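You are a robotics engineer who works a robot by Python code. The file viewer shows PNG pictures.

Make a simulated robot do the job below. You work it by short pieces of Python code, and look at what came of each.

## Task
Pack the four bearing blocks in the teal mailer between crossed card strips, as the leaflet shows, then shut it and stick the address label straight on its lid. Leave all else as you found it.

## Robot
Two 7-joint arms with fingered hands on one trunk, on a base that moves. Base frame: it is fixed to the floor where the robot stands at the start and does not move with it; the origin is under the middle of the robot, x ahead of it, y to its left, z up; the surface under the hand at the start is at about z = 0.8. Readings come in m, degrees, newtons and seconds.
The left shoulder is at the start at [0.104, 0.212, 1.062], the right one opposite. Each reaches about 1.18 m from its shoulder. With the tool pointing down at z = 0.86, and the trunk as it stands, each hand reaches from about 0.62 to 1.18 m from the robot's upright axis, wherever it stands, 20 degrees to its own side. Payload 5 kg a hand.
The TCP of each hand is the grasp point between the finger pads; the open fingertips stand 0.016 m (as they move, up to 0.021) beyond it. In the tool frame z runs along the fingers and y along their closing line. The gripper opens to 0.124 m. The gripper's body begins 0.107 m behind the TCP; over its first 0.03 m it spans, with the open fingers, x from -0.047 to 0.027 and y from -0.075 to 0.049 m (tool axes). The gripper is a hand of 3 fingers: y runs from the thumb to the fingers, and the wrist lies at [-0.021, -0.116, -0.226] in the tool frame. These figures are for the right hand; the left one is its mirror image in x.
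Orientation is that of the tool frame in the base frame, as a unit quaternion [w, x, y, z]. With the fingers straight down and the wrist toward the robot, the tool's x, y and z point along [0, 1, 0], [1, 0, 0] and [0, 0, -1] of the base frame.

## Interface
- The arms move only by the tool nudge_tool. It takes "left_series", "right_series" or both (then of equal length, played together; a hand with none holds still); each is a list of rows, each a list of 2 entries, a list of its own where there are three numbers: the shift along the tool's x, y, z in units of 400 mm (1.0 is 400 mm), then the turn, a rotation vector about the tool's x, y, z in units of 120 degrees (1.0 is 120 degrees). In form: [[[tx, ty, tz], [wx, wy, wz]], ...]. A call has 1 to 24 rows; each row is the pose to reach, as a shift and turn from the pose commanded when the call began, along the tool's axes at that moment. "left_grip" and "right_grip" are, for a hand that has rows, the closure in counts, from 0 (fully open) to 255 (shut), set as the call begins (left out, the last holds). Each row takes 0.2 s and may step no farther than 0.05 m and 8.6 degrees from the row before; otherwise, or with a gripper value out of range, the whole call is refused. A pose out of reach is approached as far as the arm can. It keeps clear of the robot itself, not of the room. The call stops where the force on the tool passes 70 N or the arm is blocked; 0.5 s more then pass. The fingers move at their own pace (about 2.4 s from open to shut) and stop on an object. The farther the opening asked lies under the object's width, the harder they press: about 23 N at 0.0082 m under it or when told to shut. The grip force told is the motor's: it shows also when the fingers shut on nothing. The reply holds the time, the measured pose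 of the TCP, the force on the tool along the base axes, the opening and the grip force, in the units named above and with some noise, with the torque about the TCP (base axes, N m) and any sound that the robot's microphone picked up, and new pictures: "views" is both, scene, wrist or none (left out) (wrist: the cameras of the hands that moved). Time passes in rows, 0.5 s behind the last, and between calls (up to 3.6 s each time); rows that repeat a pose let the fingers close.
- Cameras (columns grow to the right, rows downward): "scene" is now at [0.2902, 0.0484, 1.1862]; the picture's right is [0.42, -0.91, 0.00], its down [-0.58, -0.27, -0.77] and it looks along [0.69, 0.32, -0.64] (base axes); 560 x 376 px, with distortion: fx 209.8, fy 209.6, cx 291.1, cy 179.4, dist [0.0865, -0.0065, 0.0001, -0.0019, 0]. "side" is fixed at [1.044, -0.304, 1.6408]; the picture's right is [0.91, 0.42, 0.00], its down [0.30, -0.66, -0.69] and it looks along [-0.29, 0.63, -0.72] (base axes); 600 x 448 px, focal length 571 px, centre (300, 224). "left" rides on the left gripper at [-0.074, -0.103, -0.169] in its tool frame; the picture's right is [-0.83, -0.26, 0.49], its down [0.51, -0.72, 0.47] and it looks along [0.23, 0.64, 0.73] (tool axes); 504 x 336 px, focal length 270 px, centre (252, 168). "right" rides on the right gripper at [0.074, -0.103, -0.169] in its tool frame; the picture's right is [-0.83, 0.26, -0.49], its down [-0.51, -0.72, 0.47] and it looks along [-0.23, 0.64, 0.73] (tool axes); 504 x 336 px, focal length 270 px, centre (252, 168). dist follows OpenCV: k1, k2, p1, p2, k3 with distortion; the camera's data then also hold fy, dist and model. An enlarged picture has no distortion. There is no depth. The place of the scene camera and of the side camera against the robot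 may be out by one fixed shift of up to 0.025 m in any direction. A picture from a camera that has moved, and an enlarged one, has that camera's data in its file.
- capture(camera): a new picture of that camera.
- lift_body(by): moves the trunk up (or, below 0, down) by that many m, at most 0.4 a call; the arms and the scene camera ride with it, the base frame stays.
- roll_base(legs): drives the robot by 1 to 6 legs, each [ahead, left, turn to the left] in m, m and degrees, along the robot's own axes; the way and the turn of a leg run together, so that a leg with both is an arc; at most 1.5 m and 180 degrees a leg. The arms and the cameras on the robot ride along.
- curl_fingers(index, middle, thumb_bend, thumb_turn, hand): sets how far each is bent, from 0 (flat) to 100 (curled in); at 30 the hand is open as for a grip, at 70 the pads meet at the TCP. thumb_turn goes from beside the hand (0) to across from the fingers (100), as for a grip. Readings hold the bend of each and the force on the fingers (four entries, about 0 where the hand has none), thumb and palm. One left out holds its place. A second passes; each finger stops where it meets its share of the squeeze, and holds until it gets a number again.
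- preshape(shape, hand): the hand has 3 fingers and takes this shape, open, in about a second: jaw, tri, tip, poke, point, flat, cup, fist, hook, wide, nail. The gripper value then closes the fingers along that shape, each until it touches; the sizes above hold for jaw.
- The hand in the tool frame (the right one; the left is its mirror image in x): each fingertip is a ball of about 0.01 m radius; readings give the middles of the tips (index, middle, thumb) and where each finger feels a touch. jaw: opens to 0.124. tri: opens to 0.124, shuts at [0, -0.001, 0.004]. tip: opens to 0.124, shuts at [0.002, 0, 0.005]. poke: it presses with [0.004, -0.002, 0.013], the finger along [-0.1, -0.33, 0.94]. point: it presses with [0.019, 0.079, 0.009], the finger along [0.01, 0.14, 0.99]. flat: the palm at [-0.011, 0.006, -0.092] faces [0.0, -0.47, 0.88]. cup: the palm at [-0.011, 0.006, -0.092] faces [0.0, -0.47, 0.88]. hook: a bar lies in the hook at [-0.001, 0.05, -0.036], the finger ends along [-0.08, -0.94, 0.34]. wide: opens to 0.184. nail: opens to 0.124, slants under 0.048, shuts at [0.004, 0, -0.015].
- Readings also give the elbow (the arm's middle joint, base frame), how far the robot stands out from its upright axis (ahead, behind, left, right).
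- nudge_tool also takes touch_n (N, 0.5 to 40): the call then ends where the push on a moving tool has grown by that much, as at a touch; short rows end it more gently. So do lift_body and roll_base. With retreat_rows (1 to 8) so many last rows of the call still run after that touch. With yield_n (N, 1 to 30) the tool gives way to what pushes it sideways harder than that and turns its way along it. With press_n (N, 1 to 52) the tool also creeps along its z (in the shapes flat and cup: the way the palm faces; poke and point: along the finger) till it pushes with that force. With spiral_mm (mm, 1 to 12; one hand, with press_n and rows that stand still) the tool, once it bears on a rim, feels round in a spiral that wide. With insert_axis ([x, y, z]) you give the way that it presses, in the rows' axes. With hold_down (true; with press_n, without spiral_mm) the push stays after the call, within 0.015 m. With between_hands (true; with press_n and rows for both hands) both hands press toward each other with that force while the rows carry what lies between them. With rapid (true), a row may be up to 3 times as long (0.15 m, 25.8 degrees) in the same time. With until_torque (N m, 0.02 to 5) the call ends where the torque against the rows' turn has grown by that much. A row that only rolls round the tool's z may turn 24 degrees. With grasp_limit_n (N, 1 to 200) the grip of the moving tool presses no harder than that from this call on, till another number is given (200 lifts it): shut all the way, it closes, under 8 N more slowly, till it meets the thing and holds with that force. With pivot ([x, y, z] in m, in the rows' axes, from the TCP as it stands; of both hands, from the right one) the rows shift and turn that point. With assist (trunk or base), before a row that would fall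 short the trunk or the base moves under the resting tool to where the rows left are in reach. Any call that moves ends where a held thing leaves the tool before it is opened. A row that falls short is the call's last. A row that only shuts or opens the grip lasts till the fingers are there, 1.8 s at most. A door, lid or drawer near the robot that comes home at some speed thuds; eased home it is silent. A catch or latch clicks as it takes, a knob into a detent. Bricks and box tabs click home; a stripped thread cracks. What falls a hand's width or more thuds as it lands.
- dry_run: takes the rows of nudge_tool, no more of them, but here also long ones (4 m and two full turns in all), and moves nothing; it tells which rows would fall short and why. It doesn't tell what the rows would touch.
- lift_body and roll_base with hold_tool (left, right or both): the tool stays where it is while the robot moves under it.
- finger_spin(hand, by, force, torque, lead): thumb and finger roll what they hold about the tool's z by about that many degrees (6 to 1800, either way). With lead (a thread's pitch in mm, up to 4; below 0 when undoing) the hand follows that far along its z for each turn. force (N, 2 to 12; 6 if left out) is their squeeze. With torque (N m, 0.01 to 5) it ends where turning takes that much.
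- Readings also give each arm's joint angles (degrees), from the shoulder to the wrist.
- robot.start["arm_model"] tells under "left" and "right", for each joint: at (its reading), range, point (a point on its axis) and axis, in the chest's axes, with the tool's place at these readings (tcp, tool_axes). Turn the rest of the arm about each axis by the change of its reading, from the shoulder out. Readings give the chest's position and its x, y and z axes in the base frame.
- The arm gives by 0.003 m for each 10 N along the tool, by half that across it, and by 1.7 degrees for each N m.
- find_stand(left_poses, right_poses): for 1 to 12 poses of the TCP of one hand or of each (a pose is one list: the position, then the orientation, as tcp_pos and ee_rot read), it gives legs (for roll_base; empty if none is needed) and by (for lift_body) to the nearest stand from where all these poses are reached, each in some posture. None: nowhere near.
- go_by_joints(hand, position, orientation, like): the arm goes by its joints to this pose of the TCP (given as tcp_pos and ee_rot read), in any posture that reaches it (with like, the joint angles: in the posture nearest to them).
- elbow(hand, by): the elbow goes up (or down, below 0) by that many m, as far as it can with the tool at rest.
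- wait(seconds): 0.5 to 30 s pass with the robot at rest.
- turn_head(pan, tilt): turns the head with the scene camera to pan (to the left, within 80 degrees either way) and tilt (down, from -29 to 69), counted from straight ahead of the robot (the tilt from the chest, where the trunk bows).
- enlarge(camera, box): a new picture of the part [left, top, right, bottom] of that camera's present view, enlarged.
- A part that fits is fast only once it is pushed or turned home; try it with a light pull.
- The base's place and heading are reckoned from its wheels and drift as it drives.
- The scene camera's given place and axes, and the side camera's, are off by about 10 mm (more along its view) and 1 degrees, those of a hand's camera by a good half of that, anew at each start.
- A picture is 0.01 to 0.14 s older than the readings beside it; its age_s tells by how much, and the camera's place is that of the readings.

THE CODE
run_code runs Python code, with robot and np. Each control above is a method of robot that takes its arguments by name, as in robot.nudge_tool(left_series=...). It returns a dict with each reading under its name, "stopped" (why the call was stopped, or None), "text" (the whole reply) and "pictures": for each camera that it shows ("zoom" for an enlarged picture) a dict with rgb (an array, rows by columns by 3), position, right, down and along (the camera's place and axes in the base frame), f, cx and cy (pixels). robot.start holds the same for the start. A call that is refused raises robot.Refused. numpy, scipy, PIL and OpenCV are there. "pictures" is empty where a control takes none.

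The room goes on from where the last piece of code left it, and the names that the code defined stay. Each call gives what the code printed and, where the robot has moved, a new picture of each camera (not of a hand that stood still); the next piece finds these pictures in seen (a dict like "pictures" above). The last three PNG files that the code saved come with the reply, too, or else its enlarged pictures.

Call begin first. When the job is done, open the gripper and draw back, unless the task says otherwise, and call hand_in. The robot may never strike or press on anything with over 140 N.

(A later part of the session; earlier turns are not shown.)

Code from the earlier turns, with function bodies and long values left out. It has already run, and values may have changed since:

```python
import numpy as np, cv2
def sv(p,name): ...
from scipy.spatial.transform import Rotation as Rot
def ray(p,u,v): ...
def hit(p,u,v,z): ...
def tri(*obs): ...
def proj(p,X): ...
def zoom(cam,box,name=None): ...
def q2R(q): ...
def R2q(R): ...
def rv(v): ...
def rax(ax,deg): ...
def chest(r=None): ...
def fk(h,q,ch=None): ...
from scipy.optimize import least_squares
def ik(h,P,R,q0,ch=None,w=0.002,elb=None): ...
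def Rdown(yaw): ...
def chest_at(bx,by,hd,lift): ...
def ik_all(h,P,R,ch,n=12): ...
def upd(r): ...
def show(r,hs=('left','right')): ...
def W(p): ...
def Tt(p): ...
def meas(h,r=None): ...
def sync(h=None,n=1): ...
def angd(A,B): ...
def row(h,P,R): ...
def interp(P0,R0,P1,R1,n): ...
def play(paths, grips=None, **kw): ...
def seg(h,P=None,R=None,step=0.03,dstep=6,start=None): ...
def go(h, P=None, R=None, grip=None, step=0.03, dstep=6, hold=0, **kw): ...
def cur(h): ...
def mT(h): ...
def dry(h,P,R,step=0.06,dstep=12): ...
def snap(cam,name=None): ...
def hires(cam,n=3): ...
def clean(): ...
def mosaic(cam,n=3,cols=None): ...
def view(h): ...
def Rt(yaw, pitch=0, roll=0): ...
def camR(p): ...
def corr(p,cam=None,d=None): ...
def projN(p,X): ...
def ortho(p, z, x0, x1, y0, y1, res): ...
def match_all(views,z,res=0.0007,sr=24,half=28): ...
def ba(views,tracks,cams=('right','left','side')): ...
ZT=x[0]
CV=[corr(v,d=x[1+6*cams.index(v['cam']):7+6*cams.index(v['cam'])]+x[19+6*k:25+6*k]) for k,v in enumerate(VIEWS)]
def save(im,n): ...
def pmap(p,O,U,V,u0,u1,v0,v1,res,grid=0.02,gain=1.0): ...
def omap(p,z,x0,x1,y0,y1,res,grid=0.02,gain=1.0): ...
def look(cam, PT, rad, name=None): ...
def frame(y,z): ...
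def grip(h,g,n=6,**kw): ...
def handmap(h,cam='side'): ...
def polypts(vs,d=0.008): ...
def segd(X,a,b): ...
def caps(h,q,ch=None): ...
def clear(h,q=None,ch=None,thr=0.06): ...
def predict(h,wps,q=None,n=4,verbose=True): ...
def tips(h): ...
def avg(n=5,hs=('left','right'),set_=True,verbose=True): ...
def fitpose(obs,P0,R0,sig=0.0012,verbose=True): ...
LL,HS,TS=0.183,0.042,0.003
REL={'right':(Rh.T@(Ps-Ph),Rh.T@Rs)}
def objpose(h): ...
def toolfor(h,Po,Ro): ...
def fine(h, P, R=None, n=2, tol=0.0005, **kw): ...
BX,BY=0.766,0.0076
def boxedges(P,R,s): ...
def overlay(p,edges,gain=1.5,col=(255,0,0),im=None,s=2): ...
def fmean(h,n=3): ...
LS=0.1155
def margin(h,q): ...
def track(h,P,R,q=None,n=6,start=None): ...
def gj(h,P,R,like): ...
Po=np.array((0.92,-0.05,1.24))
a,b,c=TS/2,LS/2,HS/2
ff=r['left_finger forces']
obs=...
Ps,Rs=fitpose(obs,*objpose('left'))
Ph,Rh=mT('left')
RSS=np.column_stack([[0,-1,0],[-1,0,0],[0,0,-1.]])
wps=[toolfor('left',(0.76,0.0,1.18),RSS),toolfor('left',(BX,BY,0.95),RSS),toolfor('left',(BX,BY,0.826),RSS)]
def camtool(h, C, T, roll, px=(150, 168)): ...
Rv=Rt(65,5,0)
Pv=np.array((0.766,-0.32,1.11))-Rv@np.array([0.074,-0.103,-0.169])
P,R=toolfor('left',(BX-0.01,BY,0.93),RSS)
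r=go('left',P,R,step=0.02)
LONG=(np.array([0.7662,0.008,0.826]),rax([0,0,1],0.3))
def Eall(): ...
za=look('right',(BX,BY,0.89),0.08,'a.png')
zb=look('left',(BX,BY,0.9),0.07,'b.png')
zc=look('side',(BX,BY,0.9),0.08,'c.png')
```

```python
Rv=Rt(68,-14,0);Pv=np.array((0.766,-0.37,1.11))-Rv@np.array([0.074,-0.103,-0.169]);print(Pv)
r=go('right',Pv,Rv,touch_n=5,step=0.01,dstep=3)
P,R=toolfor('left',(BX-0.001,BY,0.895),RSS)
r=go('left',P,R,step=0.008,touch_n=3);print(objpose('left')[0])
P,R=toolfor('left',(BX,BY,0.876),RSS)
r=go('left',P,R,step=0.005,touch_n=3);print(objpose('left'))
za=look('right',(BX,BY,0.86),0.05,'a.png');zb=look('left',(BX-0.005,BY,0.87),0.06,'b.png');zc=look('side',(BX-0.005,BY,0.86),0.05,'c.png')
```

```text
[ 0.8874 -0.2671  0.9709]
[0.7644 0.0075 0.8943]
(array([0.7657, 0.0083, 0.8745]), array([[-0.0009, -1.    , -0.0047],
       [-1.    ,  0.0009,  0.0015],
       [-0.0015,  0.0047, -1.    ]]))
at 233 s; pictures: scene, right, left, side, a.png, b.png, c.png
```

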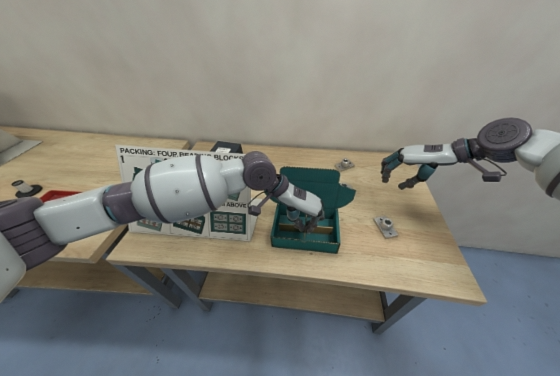

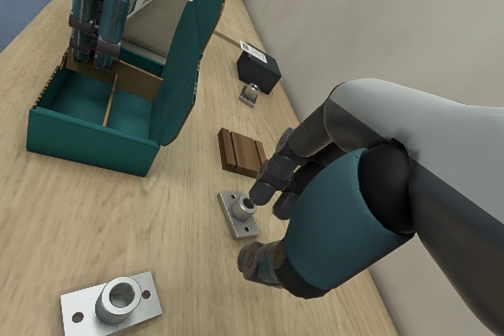

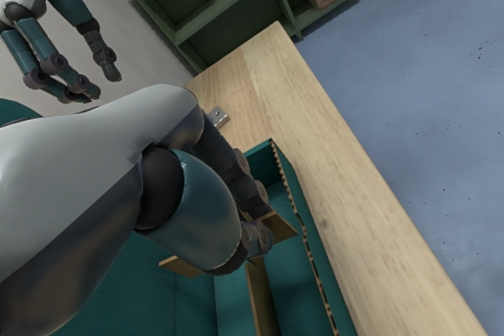

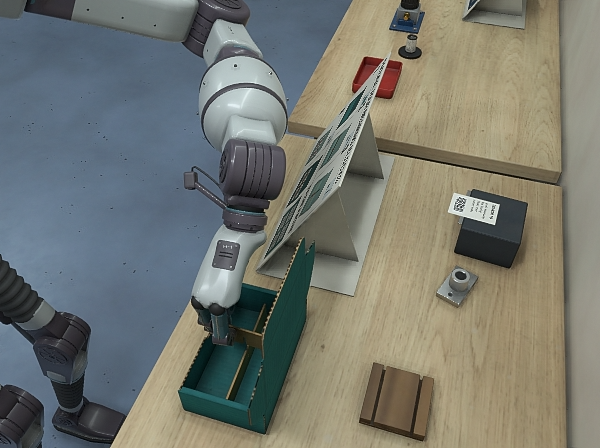

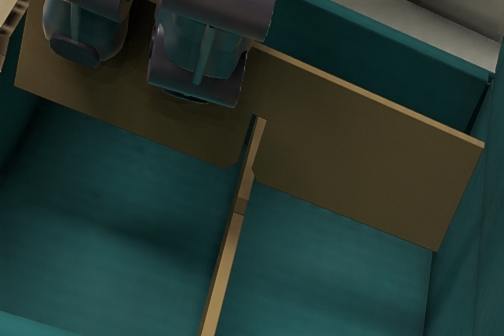

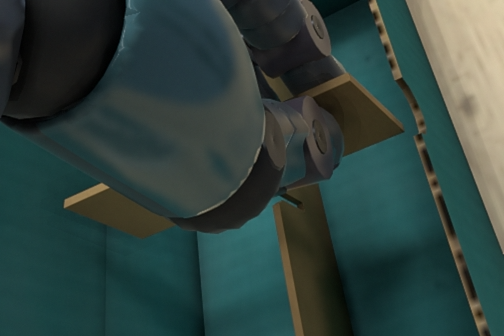

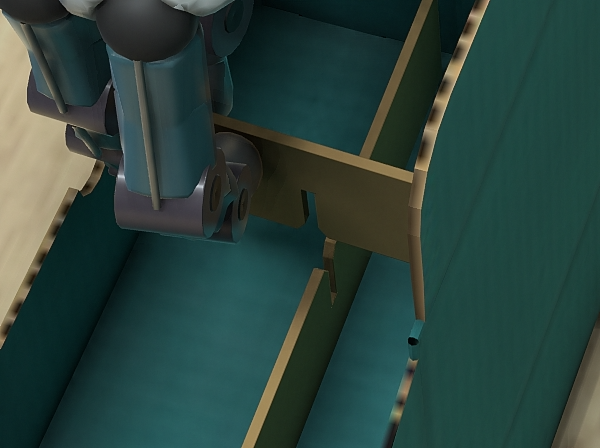

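```python
def stripedges(P,R,L):
    o=[(-L/2,-0.021),(L/2,-0.021),(L/2,0.021),(0.0042,0.021),(0.002,0.017),(0.002,-0.001),(-0.002,-0.001),(-0.002,0.017),(-0.0042,0.021),(-L/2,0.021)]
    E=[]
    for i,(y,z) in enumerate(o):
        y2,z2=o[(i+1)%len(o)]
        for x in(-0.0015,0.0015):E.append((P+R@np.array([x,y,z]),P+R@np.array([x,y2,z2])))
        E.append((P+R@np.array([-0.0015,y,z]),P+R@np.array([0.0015,y,z])))
    return E
def both(p,name,gain=2):
    im=overlay(p,stripedges(*objpose('left'),LS),gain=gain);im=overlay(p,stripedges(*LONG,LL),col=(0,0,255),im=im);save(im,name)
both(za,'a.png');both(zb,'b.png');both(zc,'c.png')
```

```text
at 233 s; pictures: a.png, b.png, c.png
```

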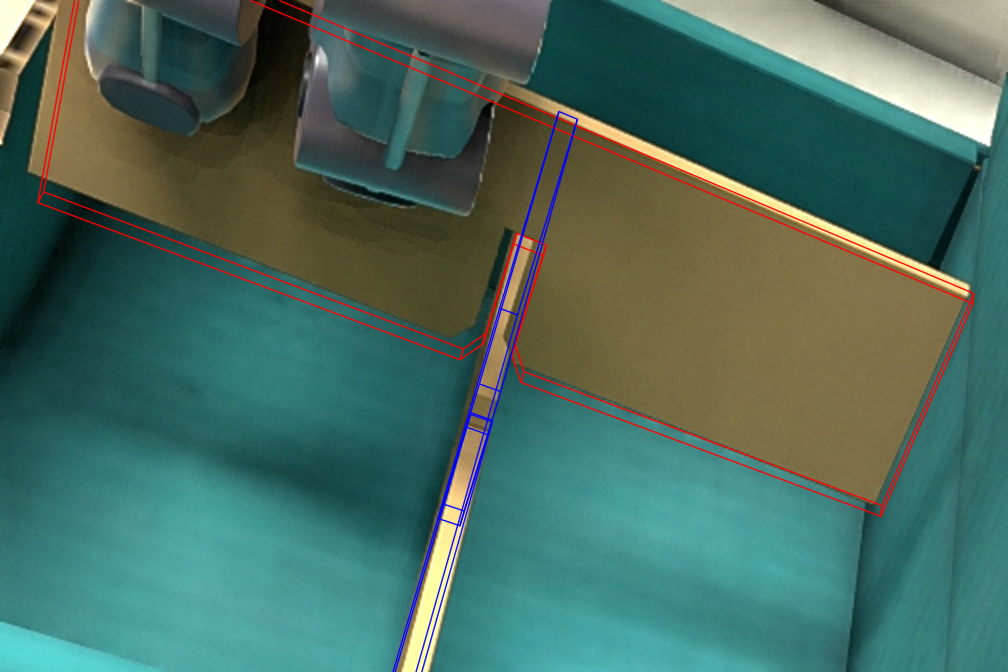

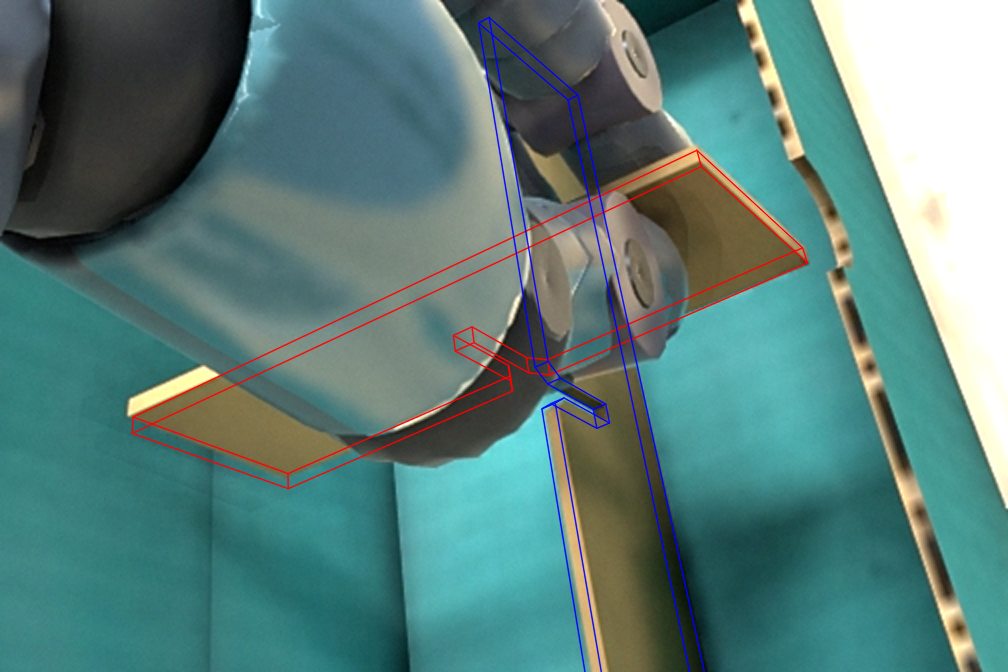

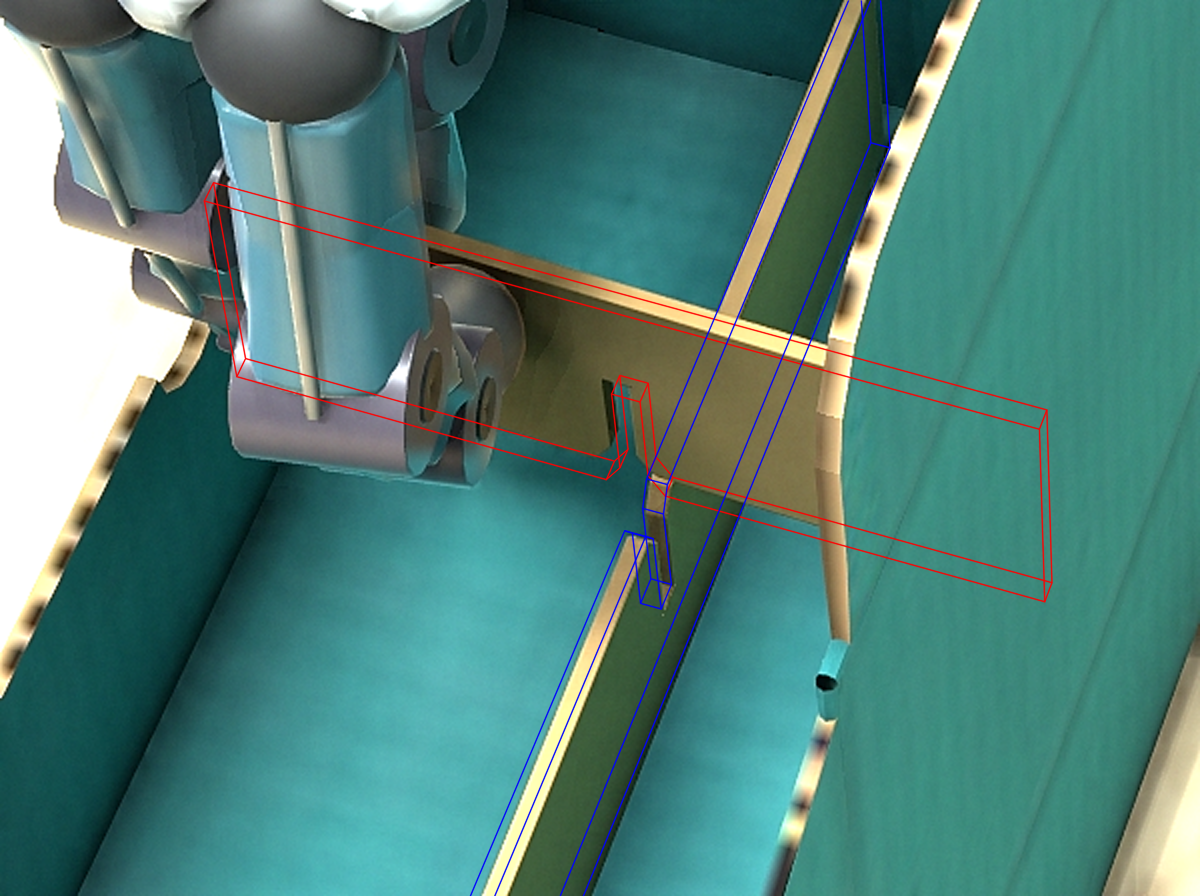

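```python
def h2(u,v): return (u/2,v/2)
oS=[(za,(a,-b,-c),h2(968,297)),(za,(-a,-b,-c),h2(970,286)),(za,(a,-b,c),h2(875,503)),(za,(a,b,c),h2(28,172)),(za,(a,0.002,-0.001),h2(507,229)),(za,(a,-0.002,-0.001),h2(533,239)),
(zb,(-a,b,-c),h2(694,163)),(zb,(a,b,-c),h2(690,148)),(zb,(-a,b,c),h2(808,262)),(zb,(-a,-b,-c),h2(129,415)),(zb,(a,-b,-c),h2(128,401)),(zb,(-a,-b,c),h2(284,477)),
(zc,(a,0.002,-0.001),h2(602,379)),(zc,(a,-0.002,-0.001),h2(629,386))]
oL=[(zc,(-a,-0.0042,c),h2(627,533)),(zc,(a,-0.0042,c),h2(647,539)),(zc,(-a,0.0042,c),h2(651,475)),(zc,(a,0.0042,c),h2(671,480)),
(zb,(a,0.0042,c),h2(543,408)),(zb,(-a,0.0042,c),h2(556,406)),
(za,(-a,0.0042,c),h2(477,394)),(za,(a,0.0042,c),h2(497,400)),(za,(-a,-0.0042,c),h2(467,424)),(za,(a,-0.0042,c),h2(488,430))]
P0,R0=objpose('left');cs=['left','right','side']
def f(x):
    e=[]
    for obs_,P,R in((oS,x[:3],rv(x[3:6])@R0),(oL,x[6:9],LONG[1])):
        for p,m,uv in obs_:
            k=cs.index(p['cam']);e+=list(proj(p,W(P+R@np.array(m))+x[9+3*k:12+3*k])-uv)
    return np.concatenate([e,x[9:]/np.array([0.0005]*3+[0.0015]*6)])
s=least_squares(f,np.concatenate([P0,np.zeros(3),LONG[0],np.zeros(9)]),x_scale=0.001)
print(s.x[:3],np.degrees(s.x[3:6]),s.x[6:9],s.x[9:]*1000,s.fun.round(1))
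Ps=s.x[:3];Rs=rv(s.x[3:6])@R0;print('short-long',Ps-s.x[6:9],Rs)
Ph,Rh=mT('left');REL['left']=(Rh.T@(Ps-Ph),Rh.T@Rs);LONG=(s.x[6:9].copy(),LONG[1])
```

```text
[0.7652 0.0076 0.8765] [ 1.252   0.4084 -1.4841] [0.7671 0.0076 0.8241] [ 0.2255 -0.076  -0.174  -1.018  -0.3427  0.7474 -1.0119  1.0264  0.8188] [-0.  -0.1 -0.2  0.2 -0.5  2.4  0.5  1.  -0.7 -1.4  1.3 -0.2  0.7 -0.7  0.8 -1.4 -1.   0.7 -0.8  0.5  0.5 -0.6  0.4  0.1 -0.1 -1.3  0.5 -0.5  0.2
 -1.1  0.7 -1.2 -0.8  2.  -0.4  2.3 -0.3  1.7 -0.2 -0.2 -0.6 -1.   0.1 -0.1 -0.1 -0.7  0.3  0.1  0.5 -0.2 -0.3 -0.7 -0.2  0.5 -0.7  0.7  0.5]
short-long [-0.0019  0.      0.0525] [[-0.0269 -0.9996 -0.0115]
 [-0.9994  0.0266  0.0235]
 [-0.0232  0.0121 -0.9997]]
at 233 s; pictures: none, as the robot has not moved
```

```python
def servo(h,Po,Ro,n=4,tol=0.0004,**kw):
    for i in range(n):
        Pm,Rm=objpose(h);e=np.array(Po)-Pm;print(' err',(e*1000).round(1),round(angd(Rm,Ro),2))
        if np.linalg.norm(e[:2])<tol and abs(e[2])<0.0012 and angd(Rm,Ro)<0.4:break
        P,R=toolfor(h,Po,Ro);Ph,Rh=mT(h);Pc,Rc=cur(h)
        r=go(h,Pc+(P-Ph),(R@Rh.T)@Rc,step=0.003,hold=1,**kw)
        if r['stopped']:break
RSS2=LONG[1]@RSS
servo('left',LONG[0]+[0,0,0.047],RSS2,touch_n=3)
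print(objpose('left')[0]-LONG[0])
za=look('right',(BX,BY,0.85),0.04);zb=look('left',(BX-0.005,BY,0.86),0.06);zc=look('side',(BX,BY,0.85),0.04)
both(za,'a.png');both(zb,'b.png');both(zc,'c.png')
```

```text
err [ 1.9 -0.  -5.5] 2.37
 err [ 0.6  1.1 -1.5] 0.52
 err [-1.9 -0.7  0.2] 0.52
 err [ 0.6 -0.5  0.6] 0.21
[-0.0006 -0.0014  0.0477]
at 236 s; pictures: scene, left, side, a.png, b.png, c.png
```

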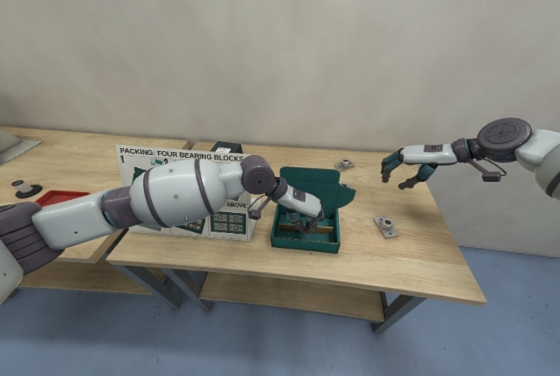

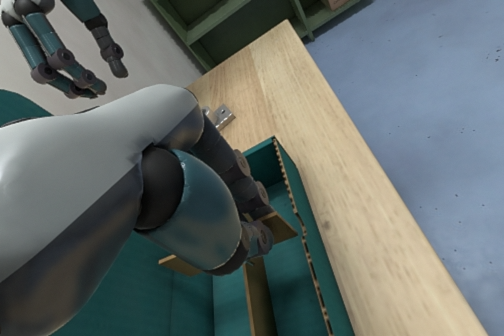

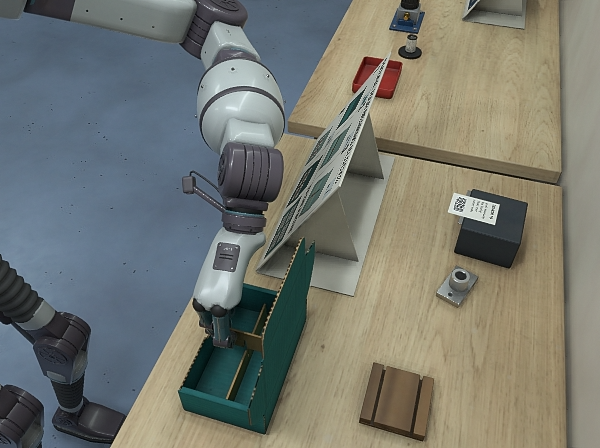

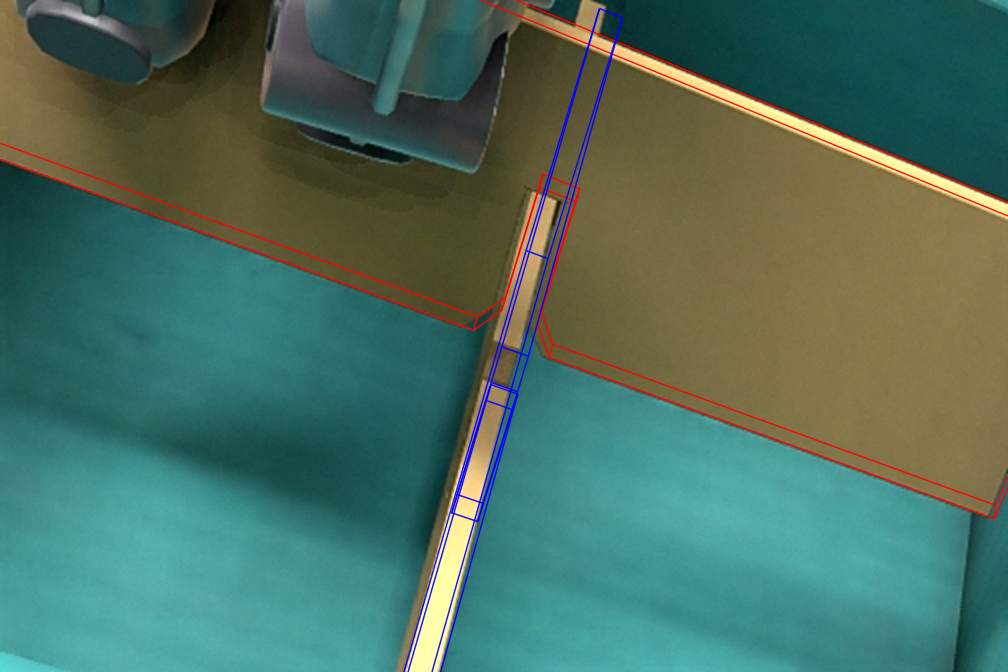

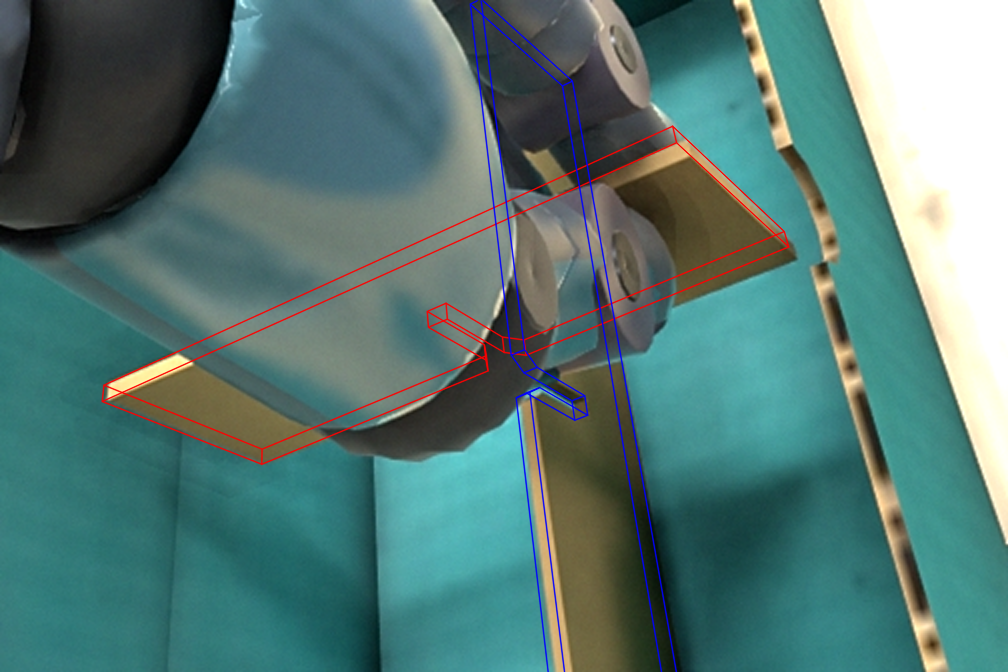

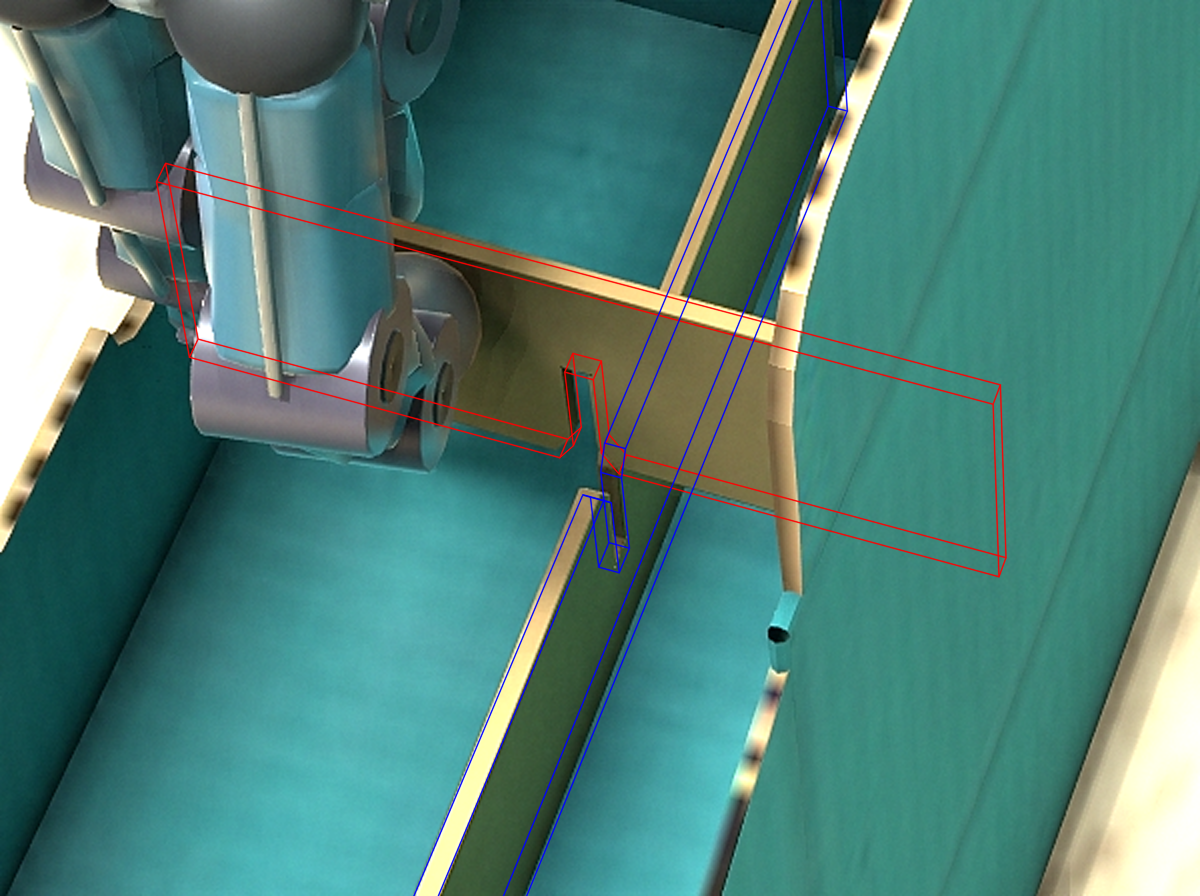

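```python
Pc,Rc=cur('left');e=LONG[0]+[0,-0.0008,0.026]-objpose('left')[0]
r=go('left',Pc+e*np.array([0.5,0.5,1]),step=0.003,touch_n=2.5);show(r,['left']);print(objpose('left')[0]-LONG[0])
za=look('right',(BX,BY,0.84),0.04,'a.png');zb=look('left',(BX-0.005,BY,0.85),0.06,'b.png');zc=look('side',(BX,BY,0.84),0.04,'c.png')
```

```text
stopped: None t 238.0
left pos [0.7246, 0.1013, 0.8653] F [0.4, 0.5, 0.2] T [0.01, 0.04, 0.0] w 0.0001 gf 11.6 ff [8.4, 3.2, 0.0, 0.1, 11.5, 0.0] q [69.0, 44.0, -73.0, 111.0, 79.0, -51.0, -28.0] elb [0.4411, 0.5862, 1.1035]
  | left_touch: [[-0.008, -0.0024, 0.0047], [0.0161, -0.0001, 0.0036], [-0.0006, -0.0037, 0.0044]]
[ 0.     -0.0001  0.0246]
at 238 s; pictures: scene, left, side, a.png, b.png, c.png
```

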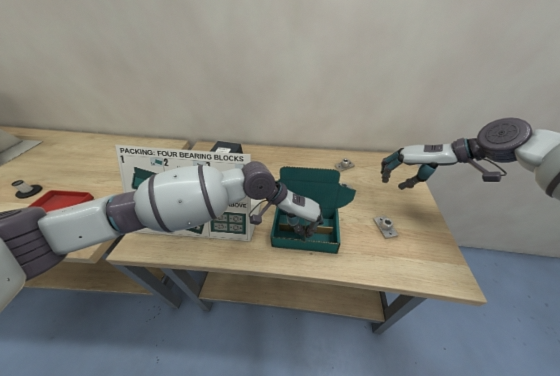

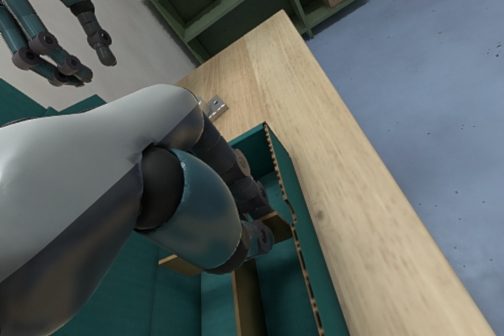

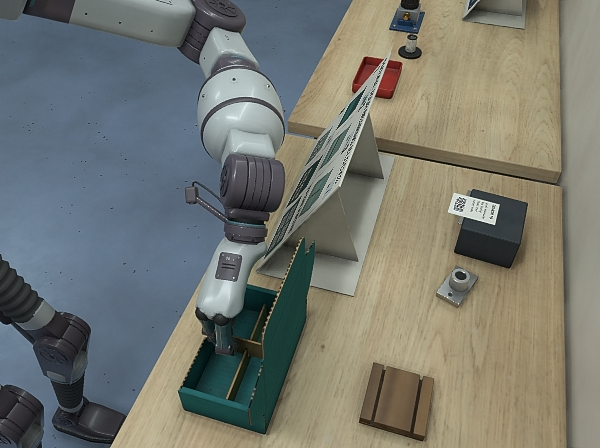

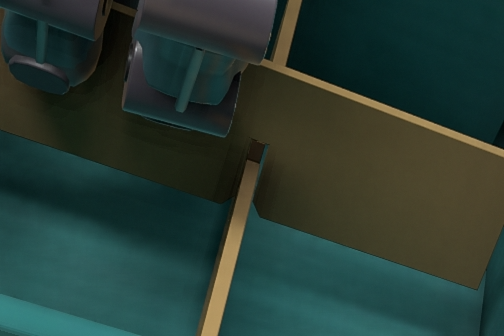

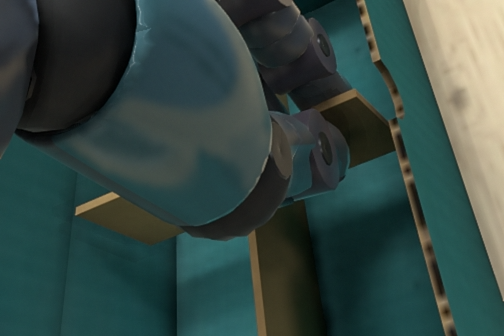

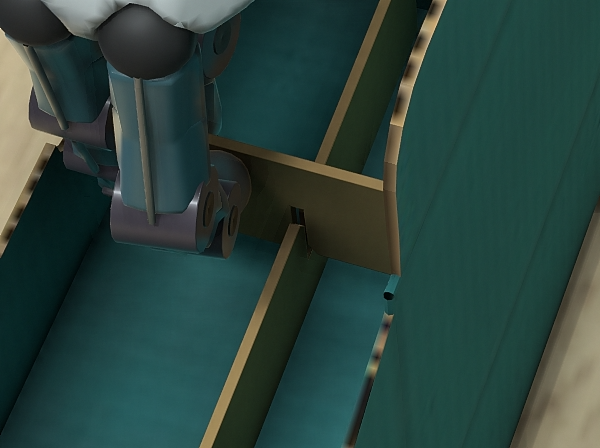

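```python
Pc,Rc=cur('left')
r=go('left',Pc+[-0.0002,0,-0.028],step=0.002,touch_n=3.5);show(r,['left']);print(objpose('left')[0]-LONG[0]);print(fmean('left'))
za=look('right',(BX,BY,0.83),0.06,'a.png');zc=look('side',(BX,BY,0.83),0.06,'c.png')
```

```text
STOP stopped in row 15 (left hand): the force on the tool changed by as much as was asked; the commanded pose now lies on the row's line, as far along as the tool got
stopped: stopped in row 15 (left hand): the force on the tool changed by as much as was asked; the commanded pose now lies on the row's line, as far along as the tool got t 241.8
left pos [0.7243, 0.1001, 0.8417] F [0.2, -0.3, -0.1] T [-0.01, -0.02, 0.01] w 0.0001 gf 11.9 ff [8.8, 2.9, 0.1, 0.1, 11.7, 0.0] q [68.0, 43.0, -75.0, 110.0, 79.0, -49.0, -30.0] elb [0.4366, 0.5815, 1.0955]
  | left_touch: [[-0.0088, -0.0021, 0.0051], [0.0156, 0.0011, 0.0041], [-0.0025, -0.004, 0.004]]
[-0.0004 -0.0012  0.001 ]
(array([-0.1852,  0.1252,  0.8667]), array([ 0.002 , -0.0103, -0.0033]))
at 243 s; pictures: scene, left, side, a.png, c.png
```

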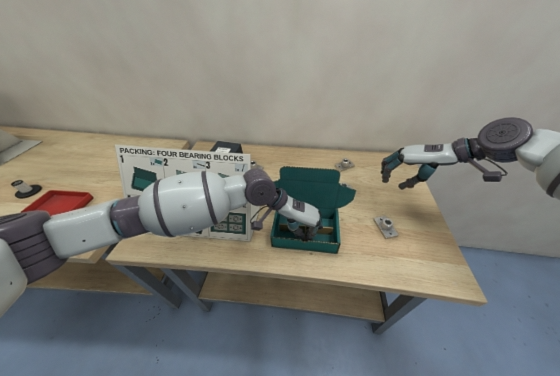

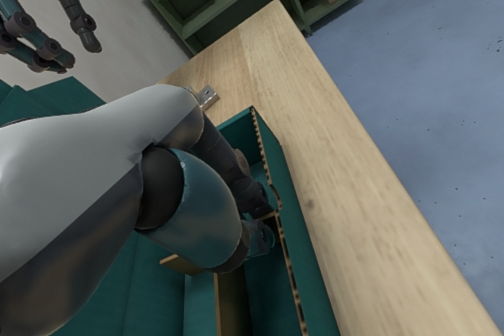

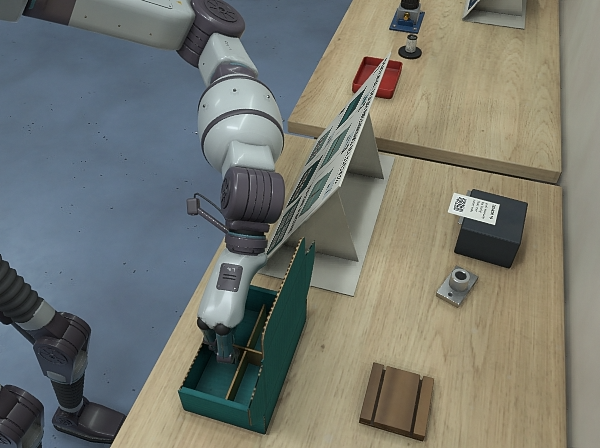

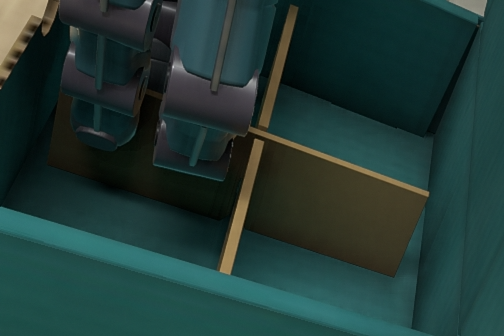

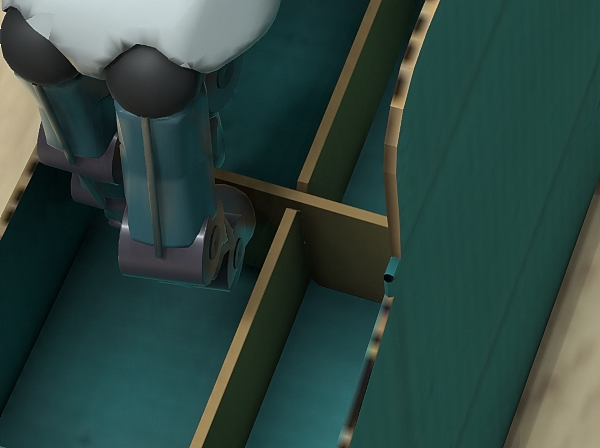

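```python
r=grip('left',226,n=6);show(r,['left'])
Pc,Rc=cur('left')
r=go('left',Pc+[0,0,0.04],step=0.006)
r=go('left',Pc+[-0.01,0,0.15],step=0.02)
r=go('left',(0.70,0.03,1.15),step=0.03)
Rv=Rt(-30,25,0);Pv=np.array((0.76,0.02,1.33))-Rv@np.array([-0.074,-0.103,-0.169]);print(Pv)
predict('left',[(Pv,Rv)])
r=go('left',Pv,Rv);show(r,['left'])
def boxmap(cam,z=0.8455,name='a.png',res=0.00025):
    p=look(cam,(BX,BY,0.84),0.125);save(omap(p,z,0.69,0.85,-0.115,0.13,res,grid=0.01,gain=1.8),name);return p
p=boxmap('left');boxmap('left',0.864,'b.png');
```

```text
stopped: None t 245.6
left pos [0.7245, 0.1002, 0.8414] F [0.8, 0.4, 0.4] T [-0.01, 0.02, 0.04] w 0.015 gf 0.1 ff [0.0, 0.0, 0.0, 0.0, 0.1, 0.0] q [68.0, 43.0, -75.0, 110.0, 79.0, -49.0, -30.0] elb [0.4366, 0.5815, 1.0955]
[0.816  0.0731 1.1333]
[0.816 0.073 1.133] err 0.000 0.0 [101.  37. -74. 106.  81. -93.  36.] elb [0.62 0.48 1.29] []
stopped: None t 253.4
left pos [0.8005, 0.1768, 1.1325] F [-0.2, -0.9, 0.2] T [-0.01, 0.03, 0.0] w 0.015 gf 0.0 ff [0.1, 0.0, 0.1, 0.0, 0.1, 0.0] q [102.0, 37.0, -75.0, 106.0, 81.0, -93.0, 36.0] elb [0.5539, 0.5526, 1.2936]
at 253 s; pictures: scene, left, side, a.png, b.png
```

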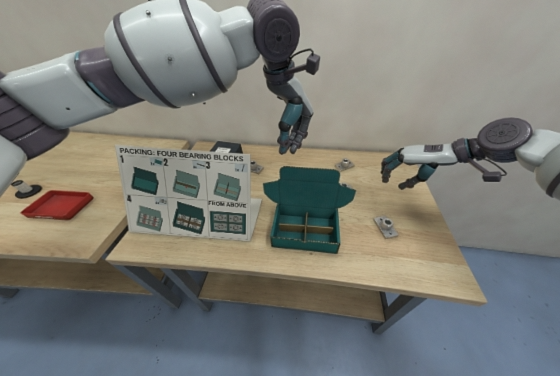

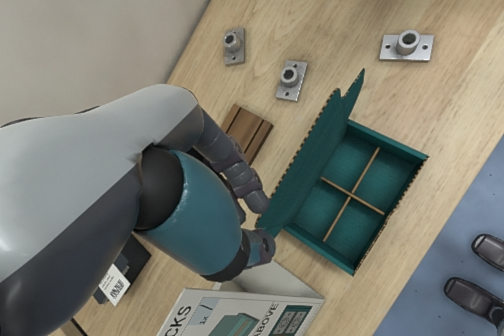

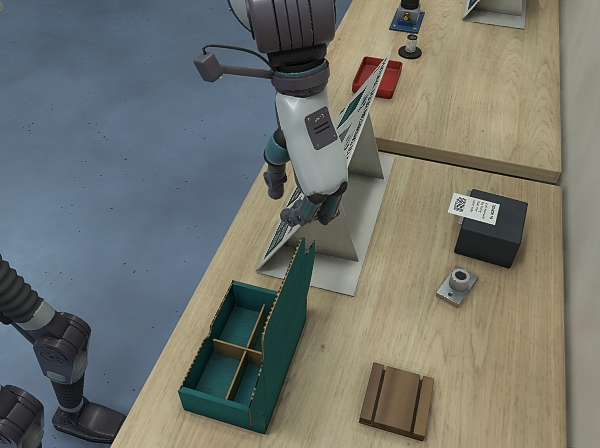

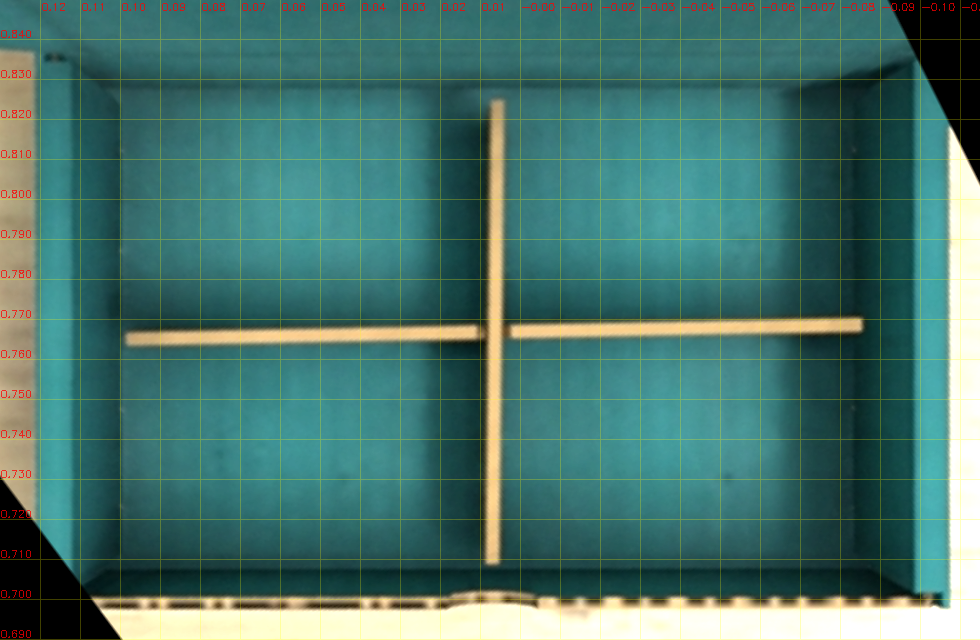

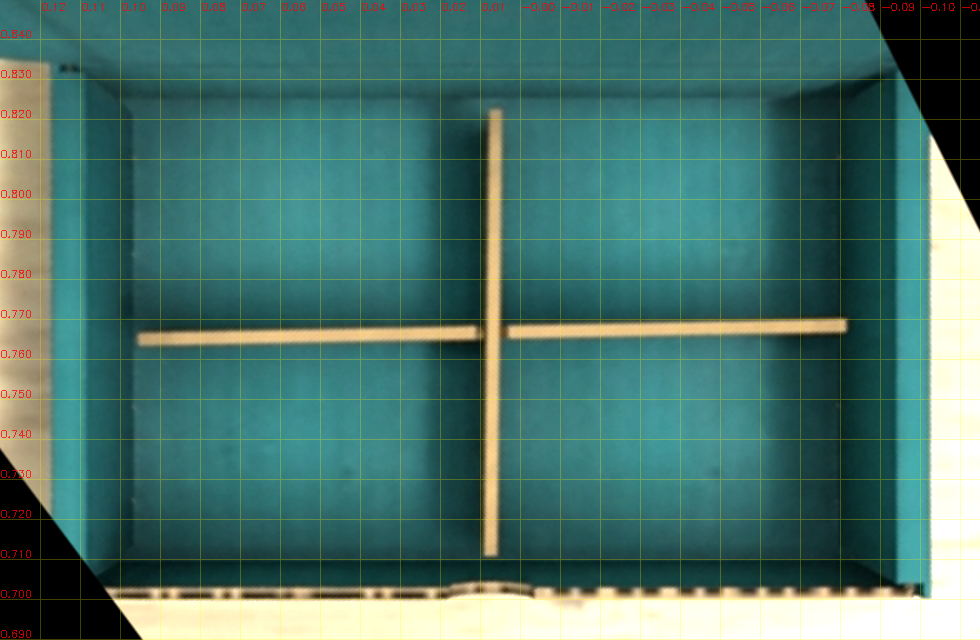

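```python
r=go('left',(0.72,0.27,1.22),Rt(-25,10,0));show(r,['left'])
BL={2:((0.818,-0.274),19.7),4:((0.9815,-0.1375),104.9),3:((1.1445,-0.1555),122.4),1:((1.0825,0.2695),69.5)}
rows=[]
for z in(0.832,0.836,0.840):
    rows.append(np.hstack([omap(CV[k],z,BL[n][0][0]-0.03,BL[n][0][0]+0.03,BL[n][0][1]-0.03,BL[n][0][1]+0.03,0.00025,grid=0.01) for n,k in((2,4),(2,8),(2,10),(4,1),(4,12))]))
save(np.vstack(rows),'a.png')
```

```text
stopped: None t 256.0
left pos [0.6785, 0.362, 1.222] F [1.4, 0.5, -0.7] T [0.0, 0.0, -0.02] w 0.015 gf 0.0 ff [0.0, 0.1, 0.0, 0.0, 0.1, 0.0] q [103.0, 70.0, -64.0, 127.0, 88.0, -85.0, 31.0] elb [0.3228, 0.7029, 1.3177]
at 256 s; pictures: scene, left, side, a.png
```

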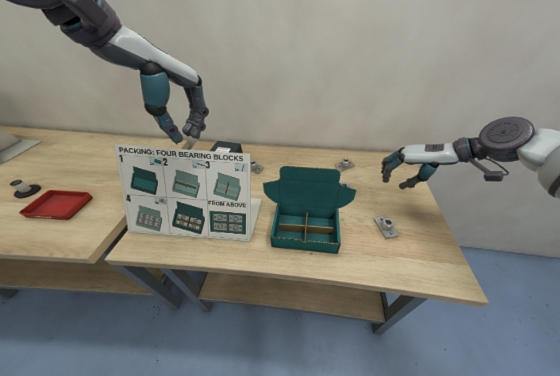

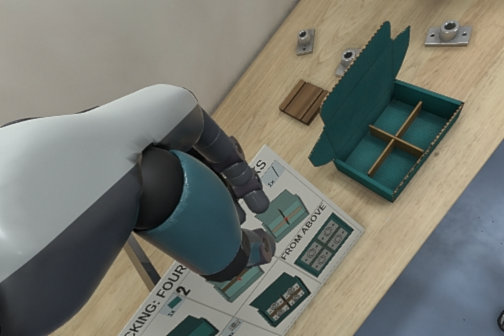

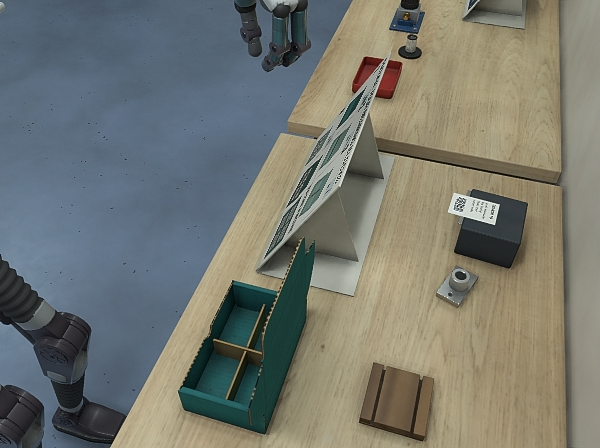

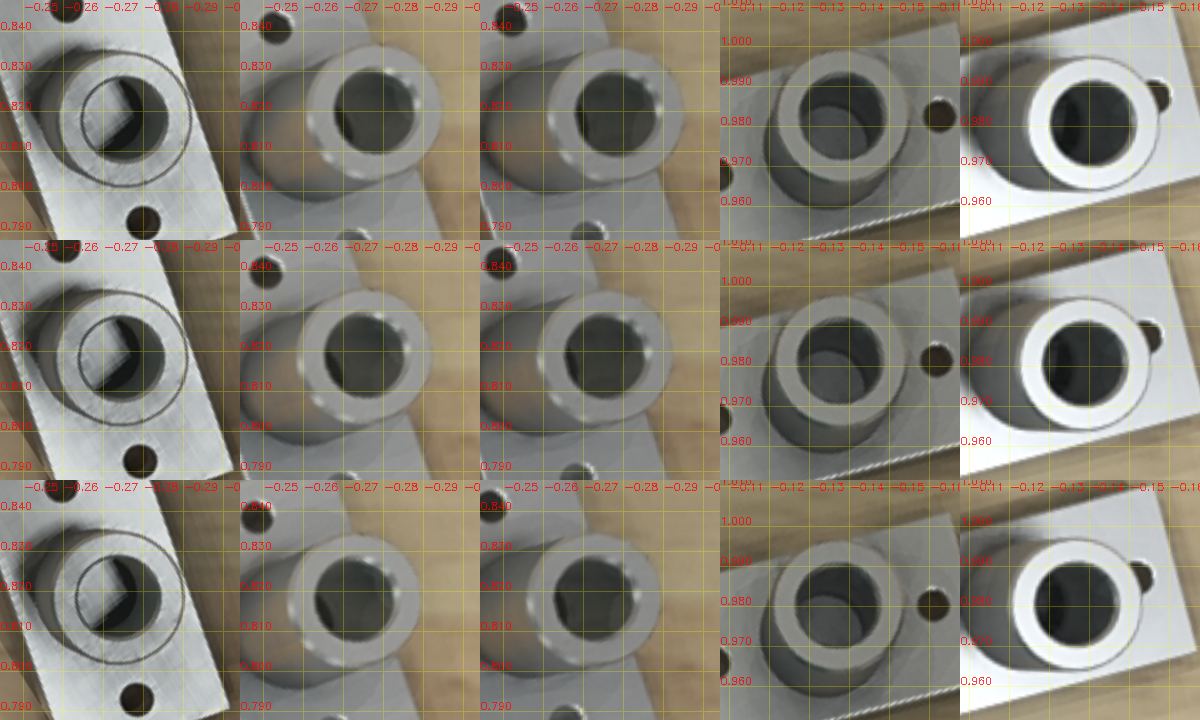

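```python
def pickpose(h,xy,yaw,lean,ztip=0.8295):
    m=1 if h=='right' else -1
    R=Rt(yaw,0,-lean*m);c=np.array([xy[0],xy[1],ztip])
    return c-R@np.array([-0.002*m,0,0.0045]),R
def blockedges(P,R):
    E=boxedges(P+R@np.array([0,0,0.005]),R,(0.08,0.045,0.01))
    c=[P+R@np.array([0.0165*np.cos(t),0.0165*np.sin(t),0.036]) for t in np.linspace(0,2*np.pi,25)]
    return E+list(zip(c[:-1],c[1:]))
def pick(h,n,yaw,lean):
    P,R=pickpose(h,BL[n][0],yaw,lean)
    r=go(h,P+[0,0,0.045],R,grip=140,step=0.02);print(clear(h))
    if r['stopped']:return r
    r=go(h,P,R,step=0.008,touch_n=4);print(clear(h),'err',mT(h)[0]-P)
    if r['stopped']:return r
    if np.linalg.norm(mT(h)[0]-P)>0.002: print(fine(h,P,R,n=1))
    r=grip(h,255,n=9,grasp_limit_n=18);show(r,[h]);print(tips(h))
    Ph,Rh=mT(h);REL[h]=(Rh.T@(np.array([*BL[n][0],ZT])-Ph),Rh.T@rax([0,0,1],yaw))
    r=go(h,cur(h)[0]+[0,0,0.03],step=0.008);show(r,[h]);print(fmean(h,2))
    return r
P,R=pickpose('right',BL[2][0],19.7,14)
predict('right',[((0.83,-0.30,1.0),R),(P+[0,0,0.045],R),(P,R)])
r=go('right',(0.83,-0.30,1.0),R,grip=140)
r=pick('right',2,19.7,14)
z=look('right',objpose('right')[0]+[0,0,0.02],0.06);save(overlay(z,blockedges(*objpose('right')),gain=1.2),'a.png')
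z=look('left',objpose('right')[0]+[0,0,0.02],0.06);save(overlay(z,blockedges(*objpose('right')),gain=1.2),'b.png')
```

```text
[ 0.83 -0.3   1.  ] err 0.000 0.0 [ 85.  69. -77. 123.  46. -65.  37.] elb [ 0.42 -0.64  1.25] []
[ 0.817 -0.271  0.878] err 0.000 0.0 [ 76.  64. -81. 120.  31. -60.  46.] elb [ 0.43 -0.62  1.2 ] []
[ 0.817 -0.271  0.833] err 0.000 0.0 [ 73.  62. -82. 116.  27. -57.  48.] elb [ 0.43 -0.61  1.18] []
[]
[] err [-0.0015 -0.0012 -0.0009]
[-0.0005 -0.0007  0.0003]
stopped: None t 266.8
right pos [0.8452, -0.1629, 0.834] F [0.1, -0.5, 0.2] T [0.04, -0.04, 0.02] w 0.0225 gf 17.9 ff [12.1, 4.2, 0.0, 0.0, 15.4, 0.0] q [79.0, 62.0, -90.0, 116.0, 27.0, -55.0, 51.0] elb [0.5217, -0.5512, 1.2032]
  | right_touch: [[0.0067, 0.014, 0.0064], [-0.0109, 0.0152, 0.0044], [-0.0021, -0.0161, 0.0043]]
[[ 0.8343 -0.2581  0.8269]
 [ 0.842  -0.2808  0.8334]
 [ 0.7942 -0.2816  0.8306]]
stopped: None t 268.1
right pos [0.8462, -0.163, 0.8641] F [0.0, -0.3, -2.0] T [0.0, -0.02, -0.02] w 0.022 gf 18.2 ff [12.1, 4.7, 0.1, 0.1, 15.7, 0.1] q [81.0, 64.0, -89.0, 118.0, 30.0, -57.0, 49.0] elb [0.5212, -0.5591, 1.2129]
  | right_touch: [[0.0063, 0.0148, 0.0059], [-0.0117, 0.0157, 0.0042], [-0.0027, -0.016, 0.0038]]
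(array([-0.3392, -0.6614, -1.9   ]), array([ 0.0095,  0.034 , -0.005 ]))
at 269 s; pictures: scene, right, side, a.png, b.png
```

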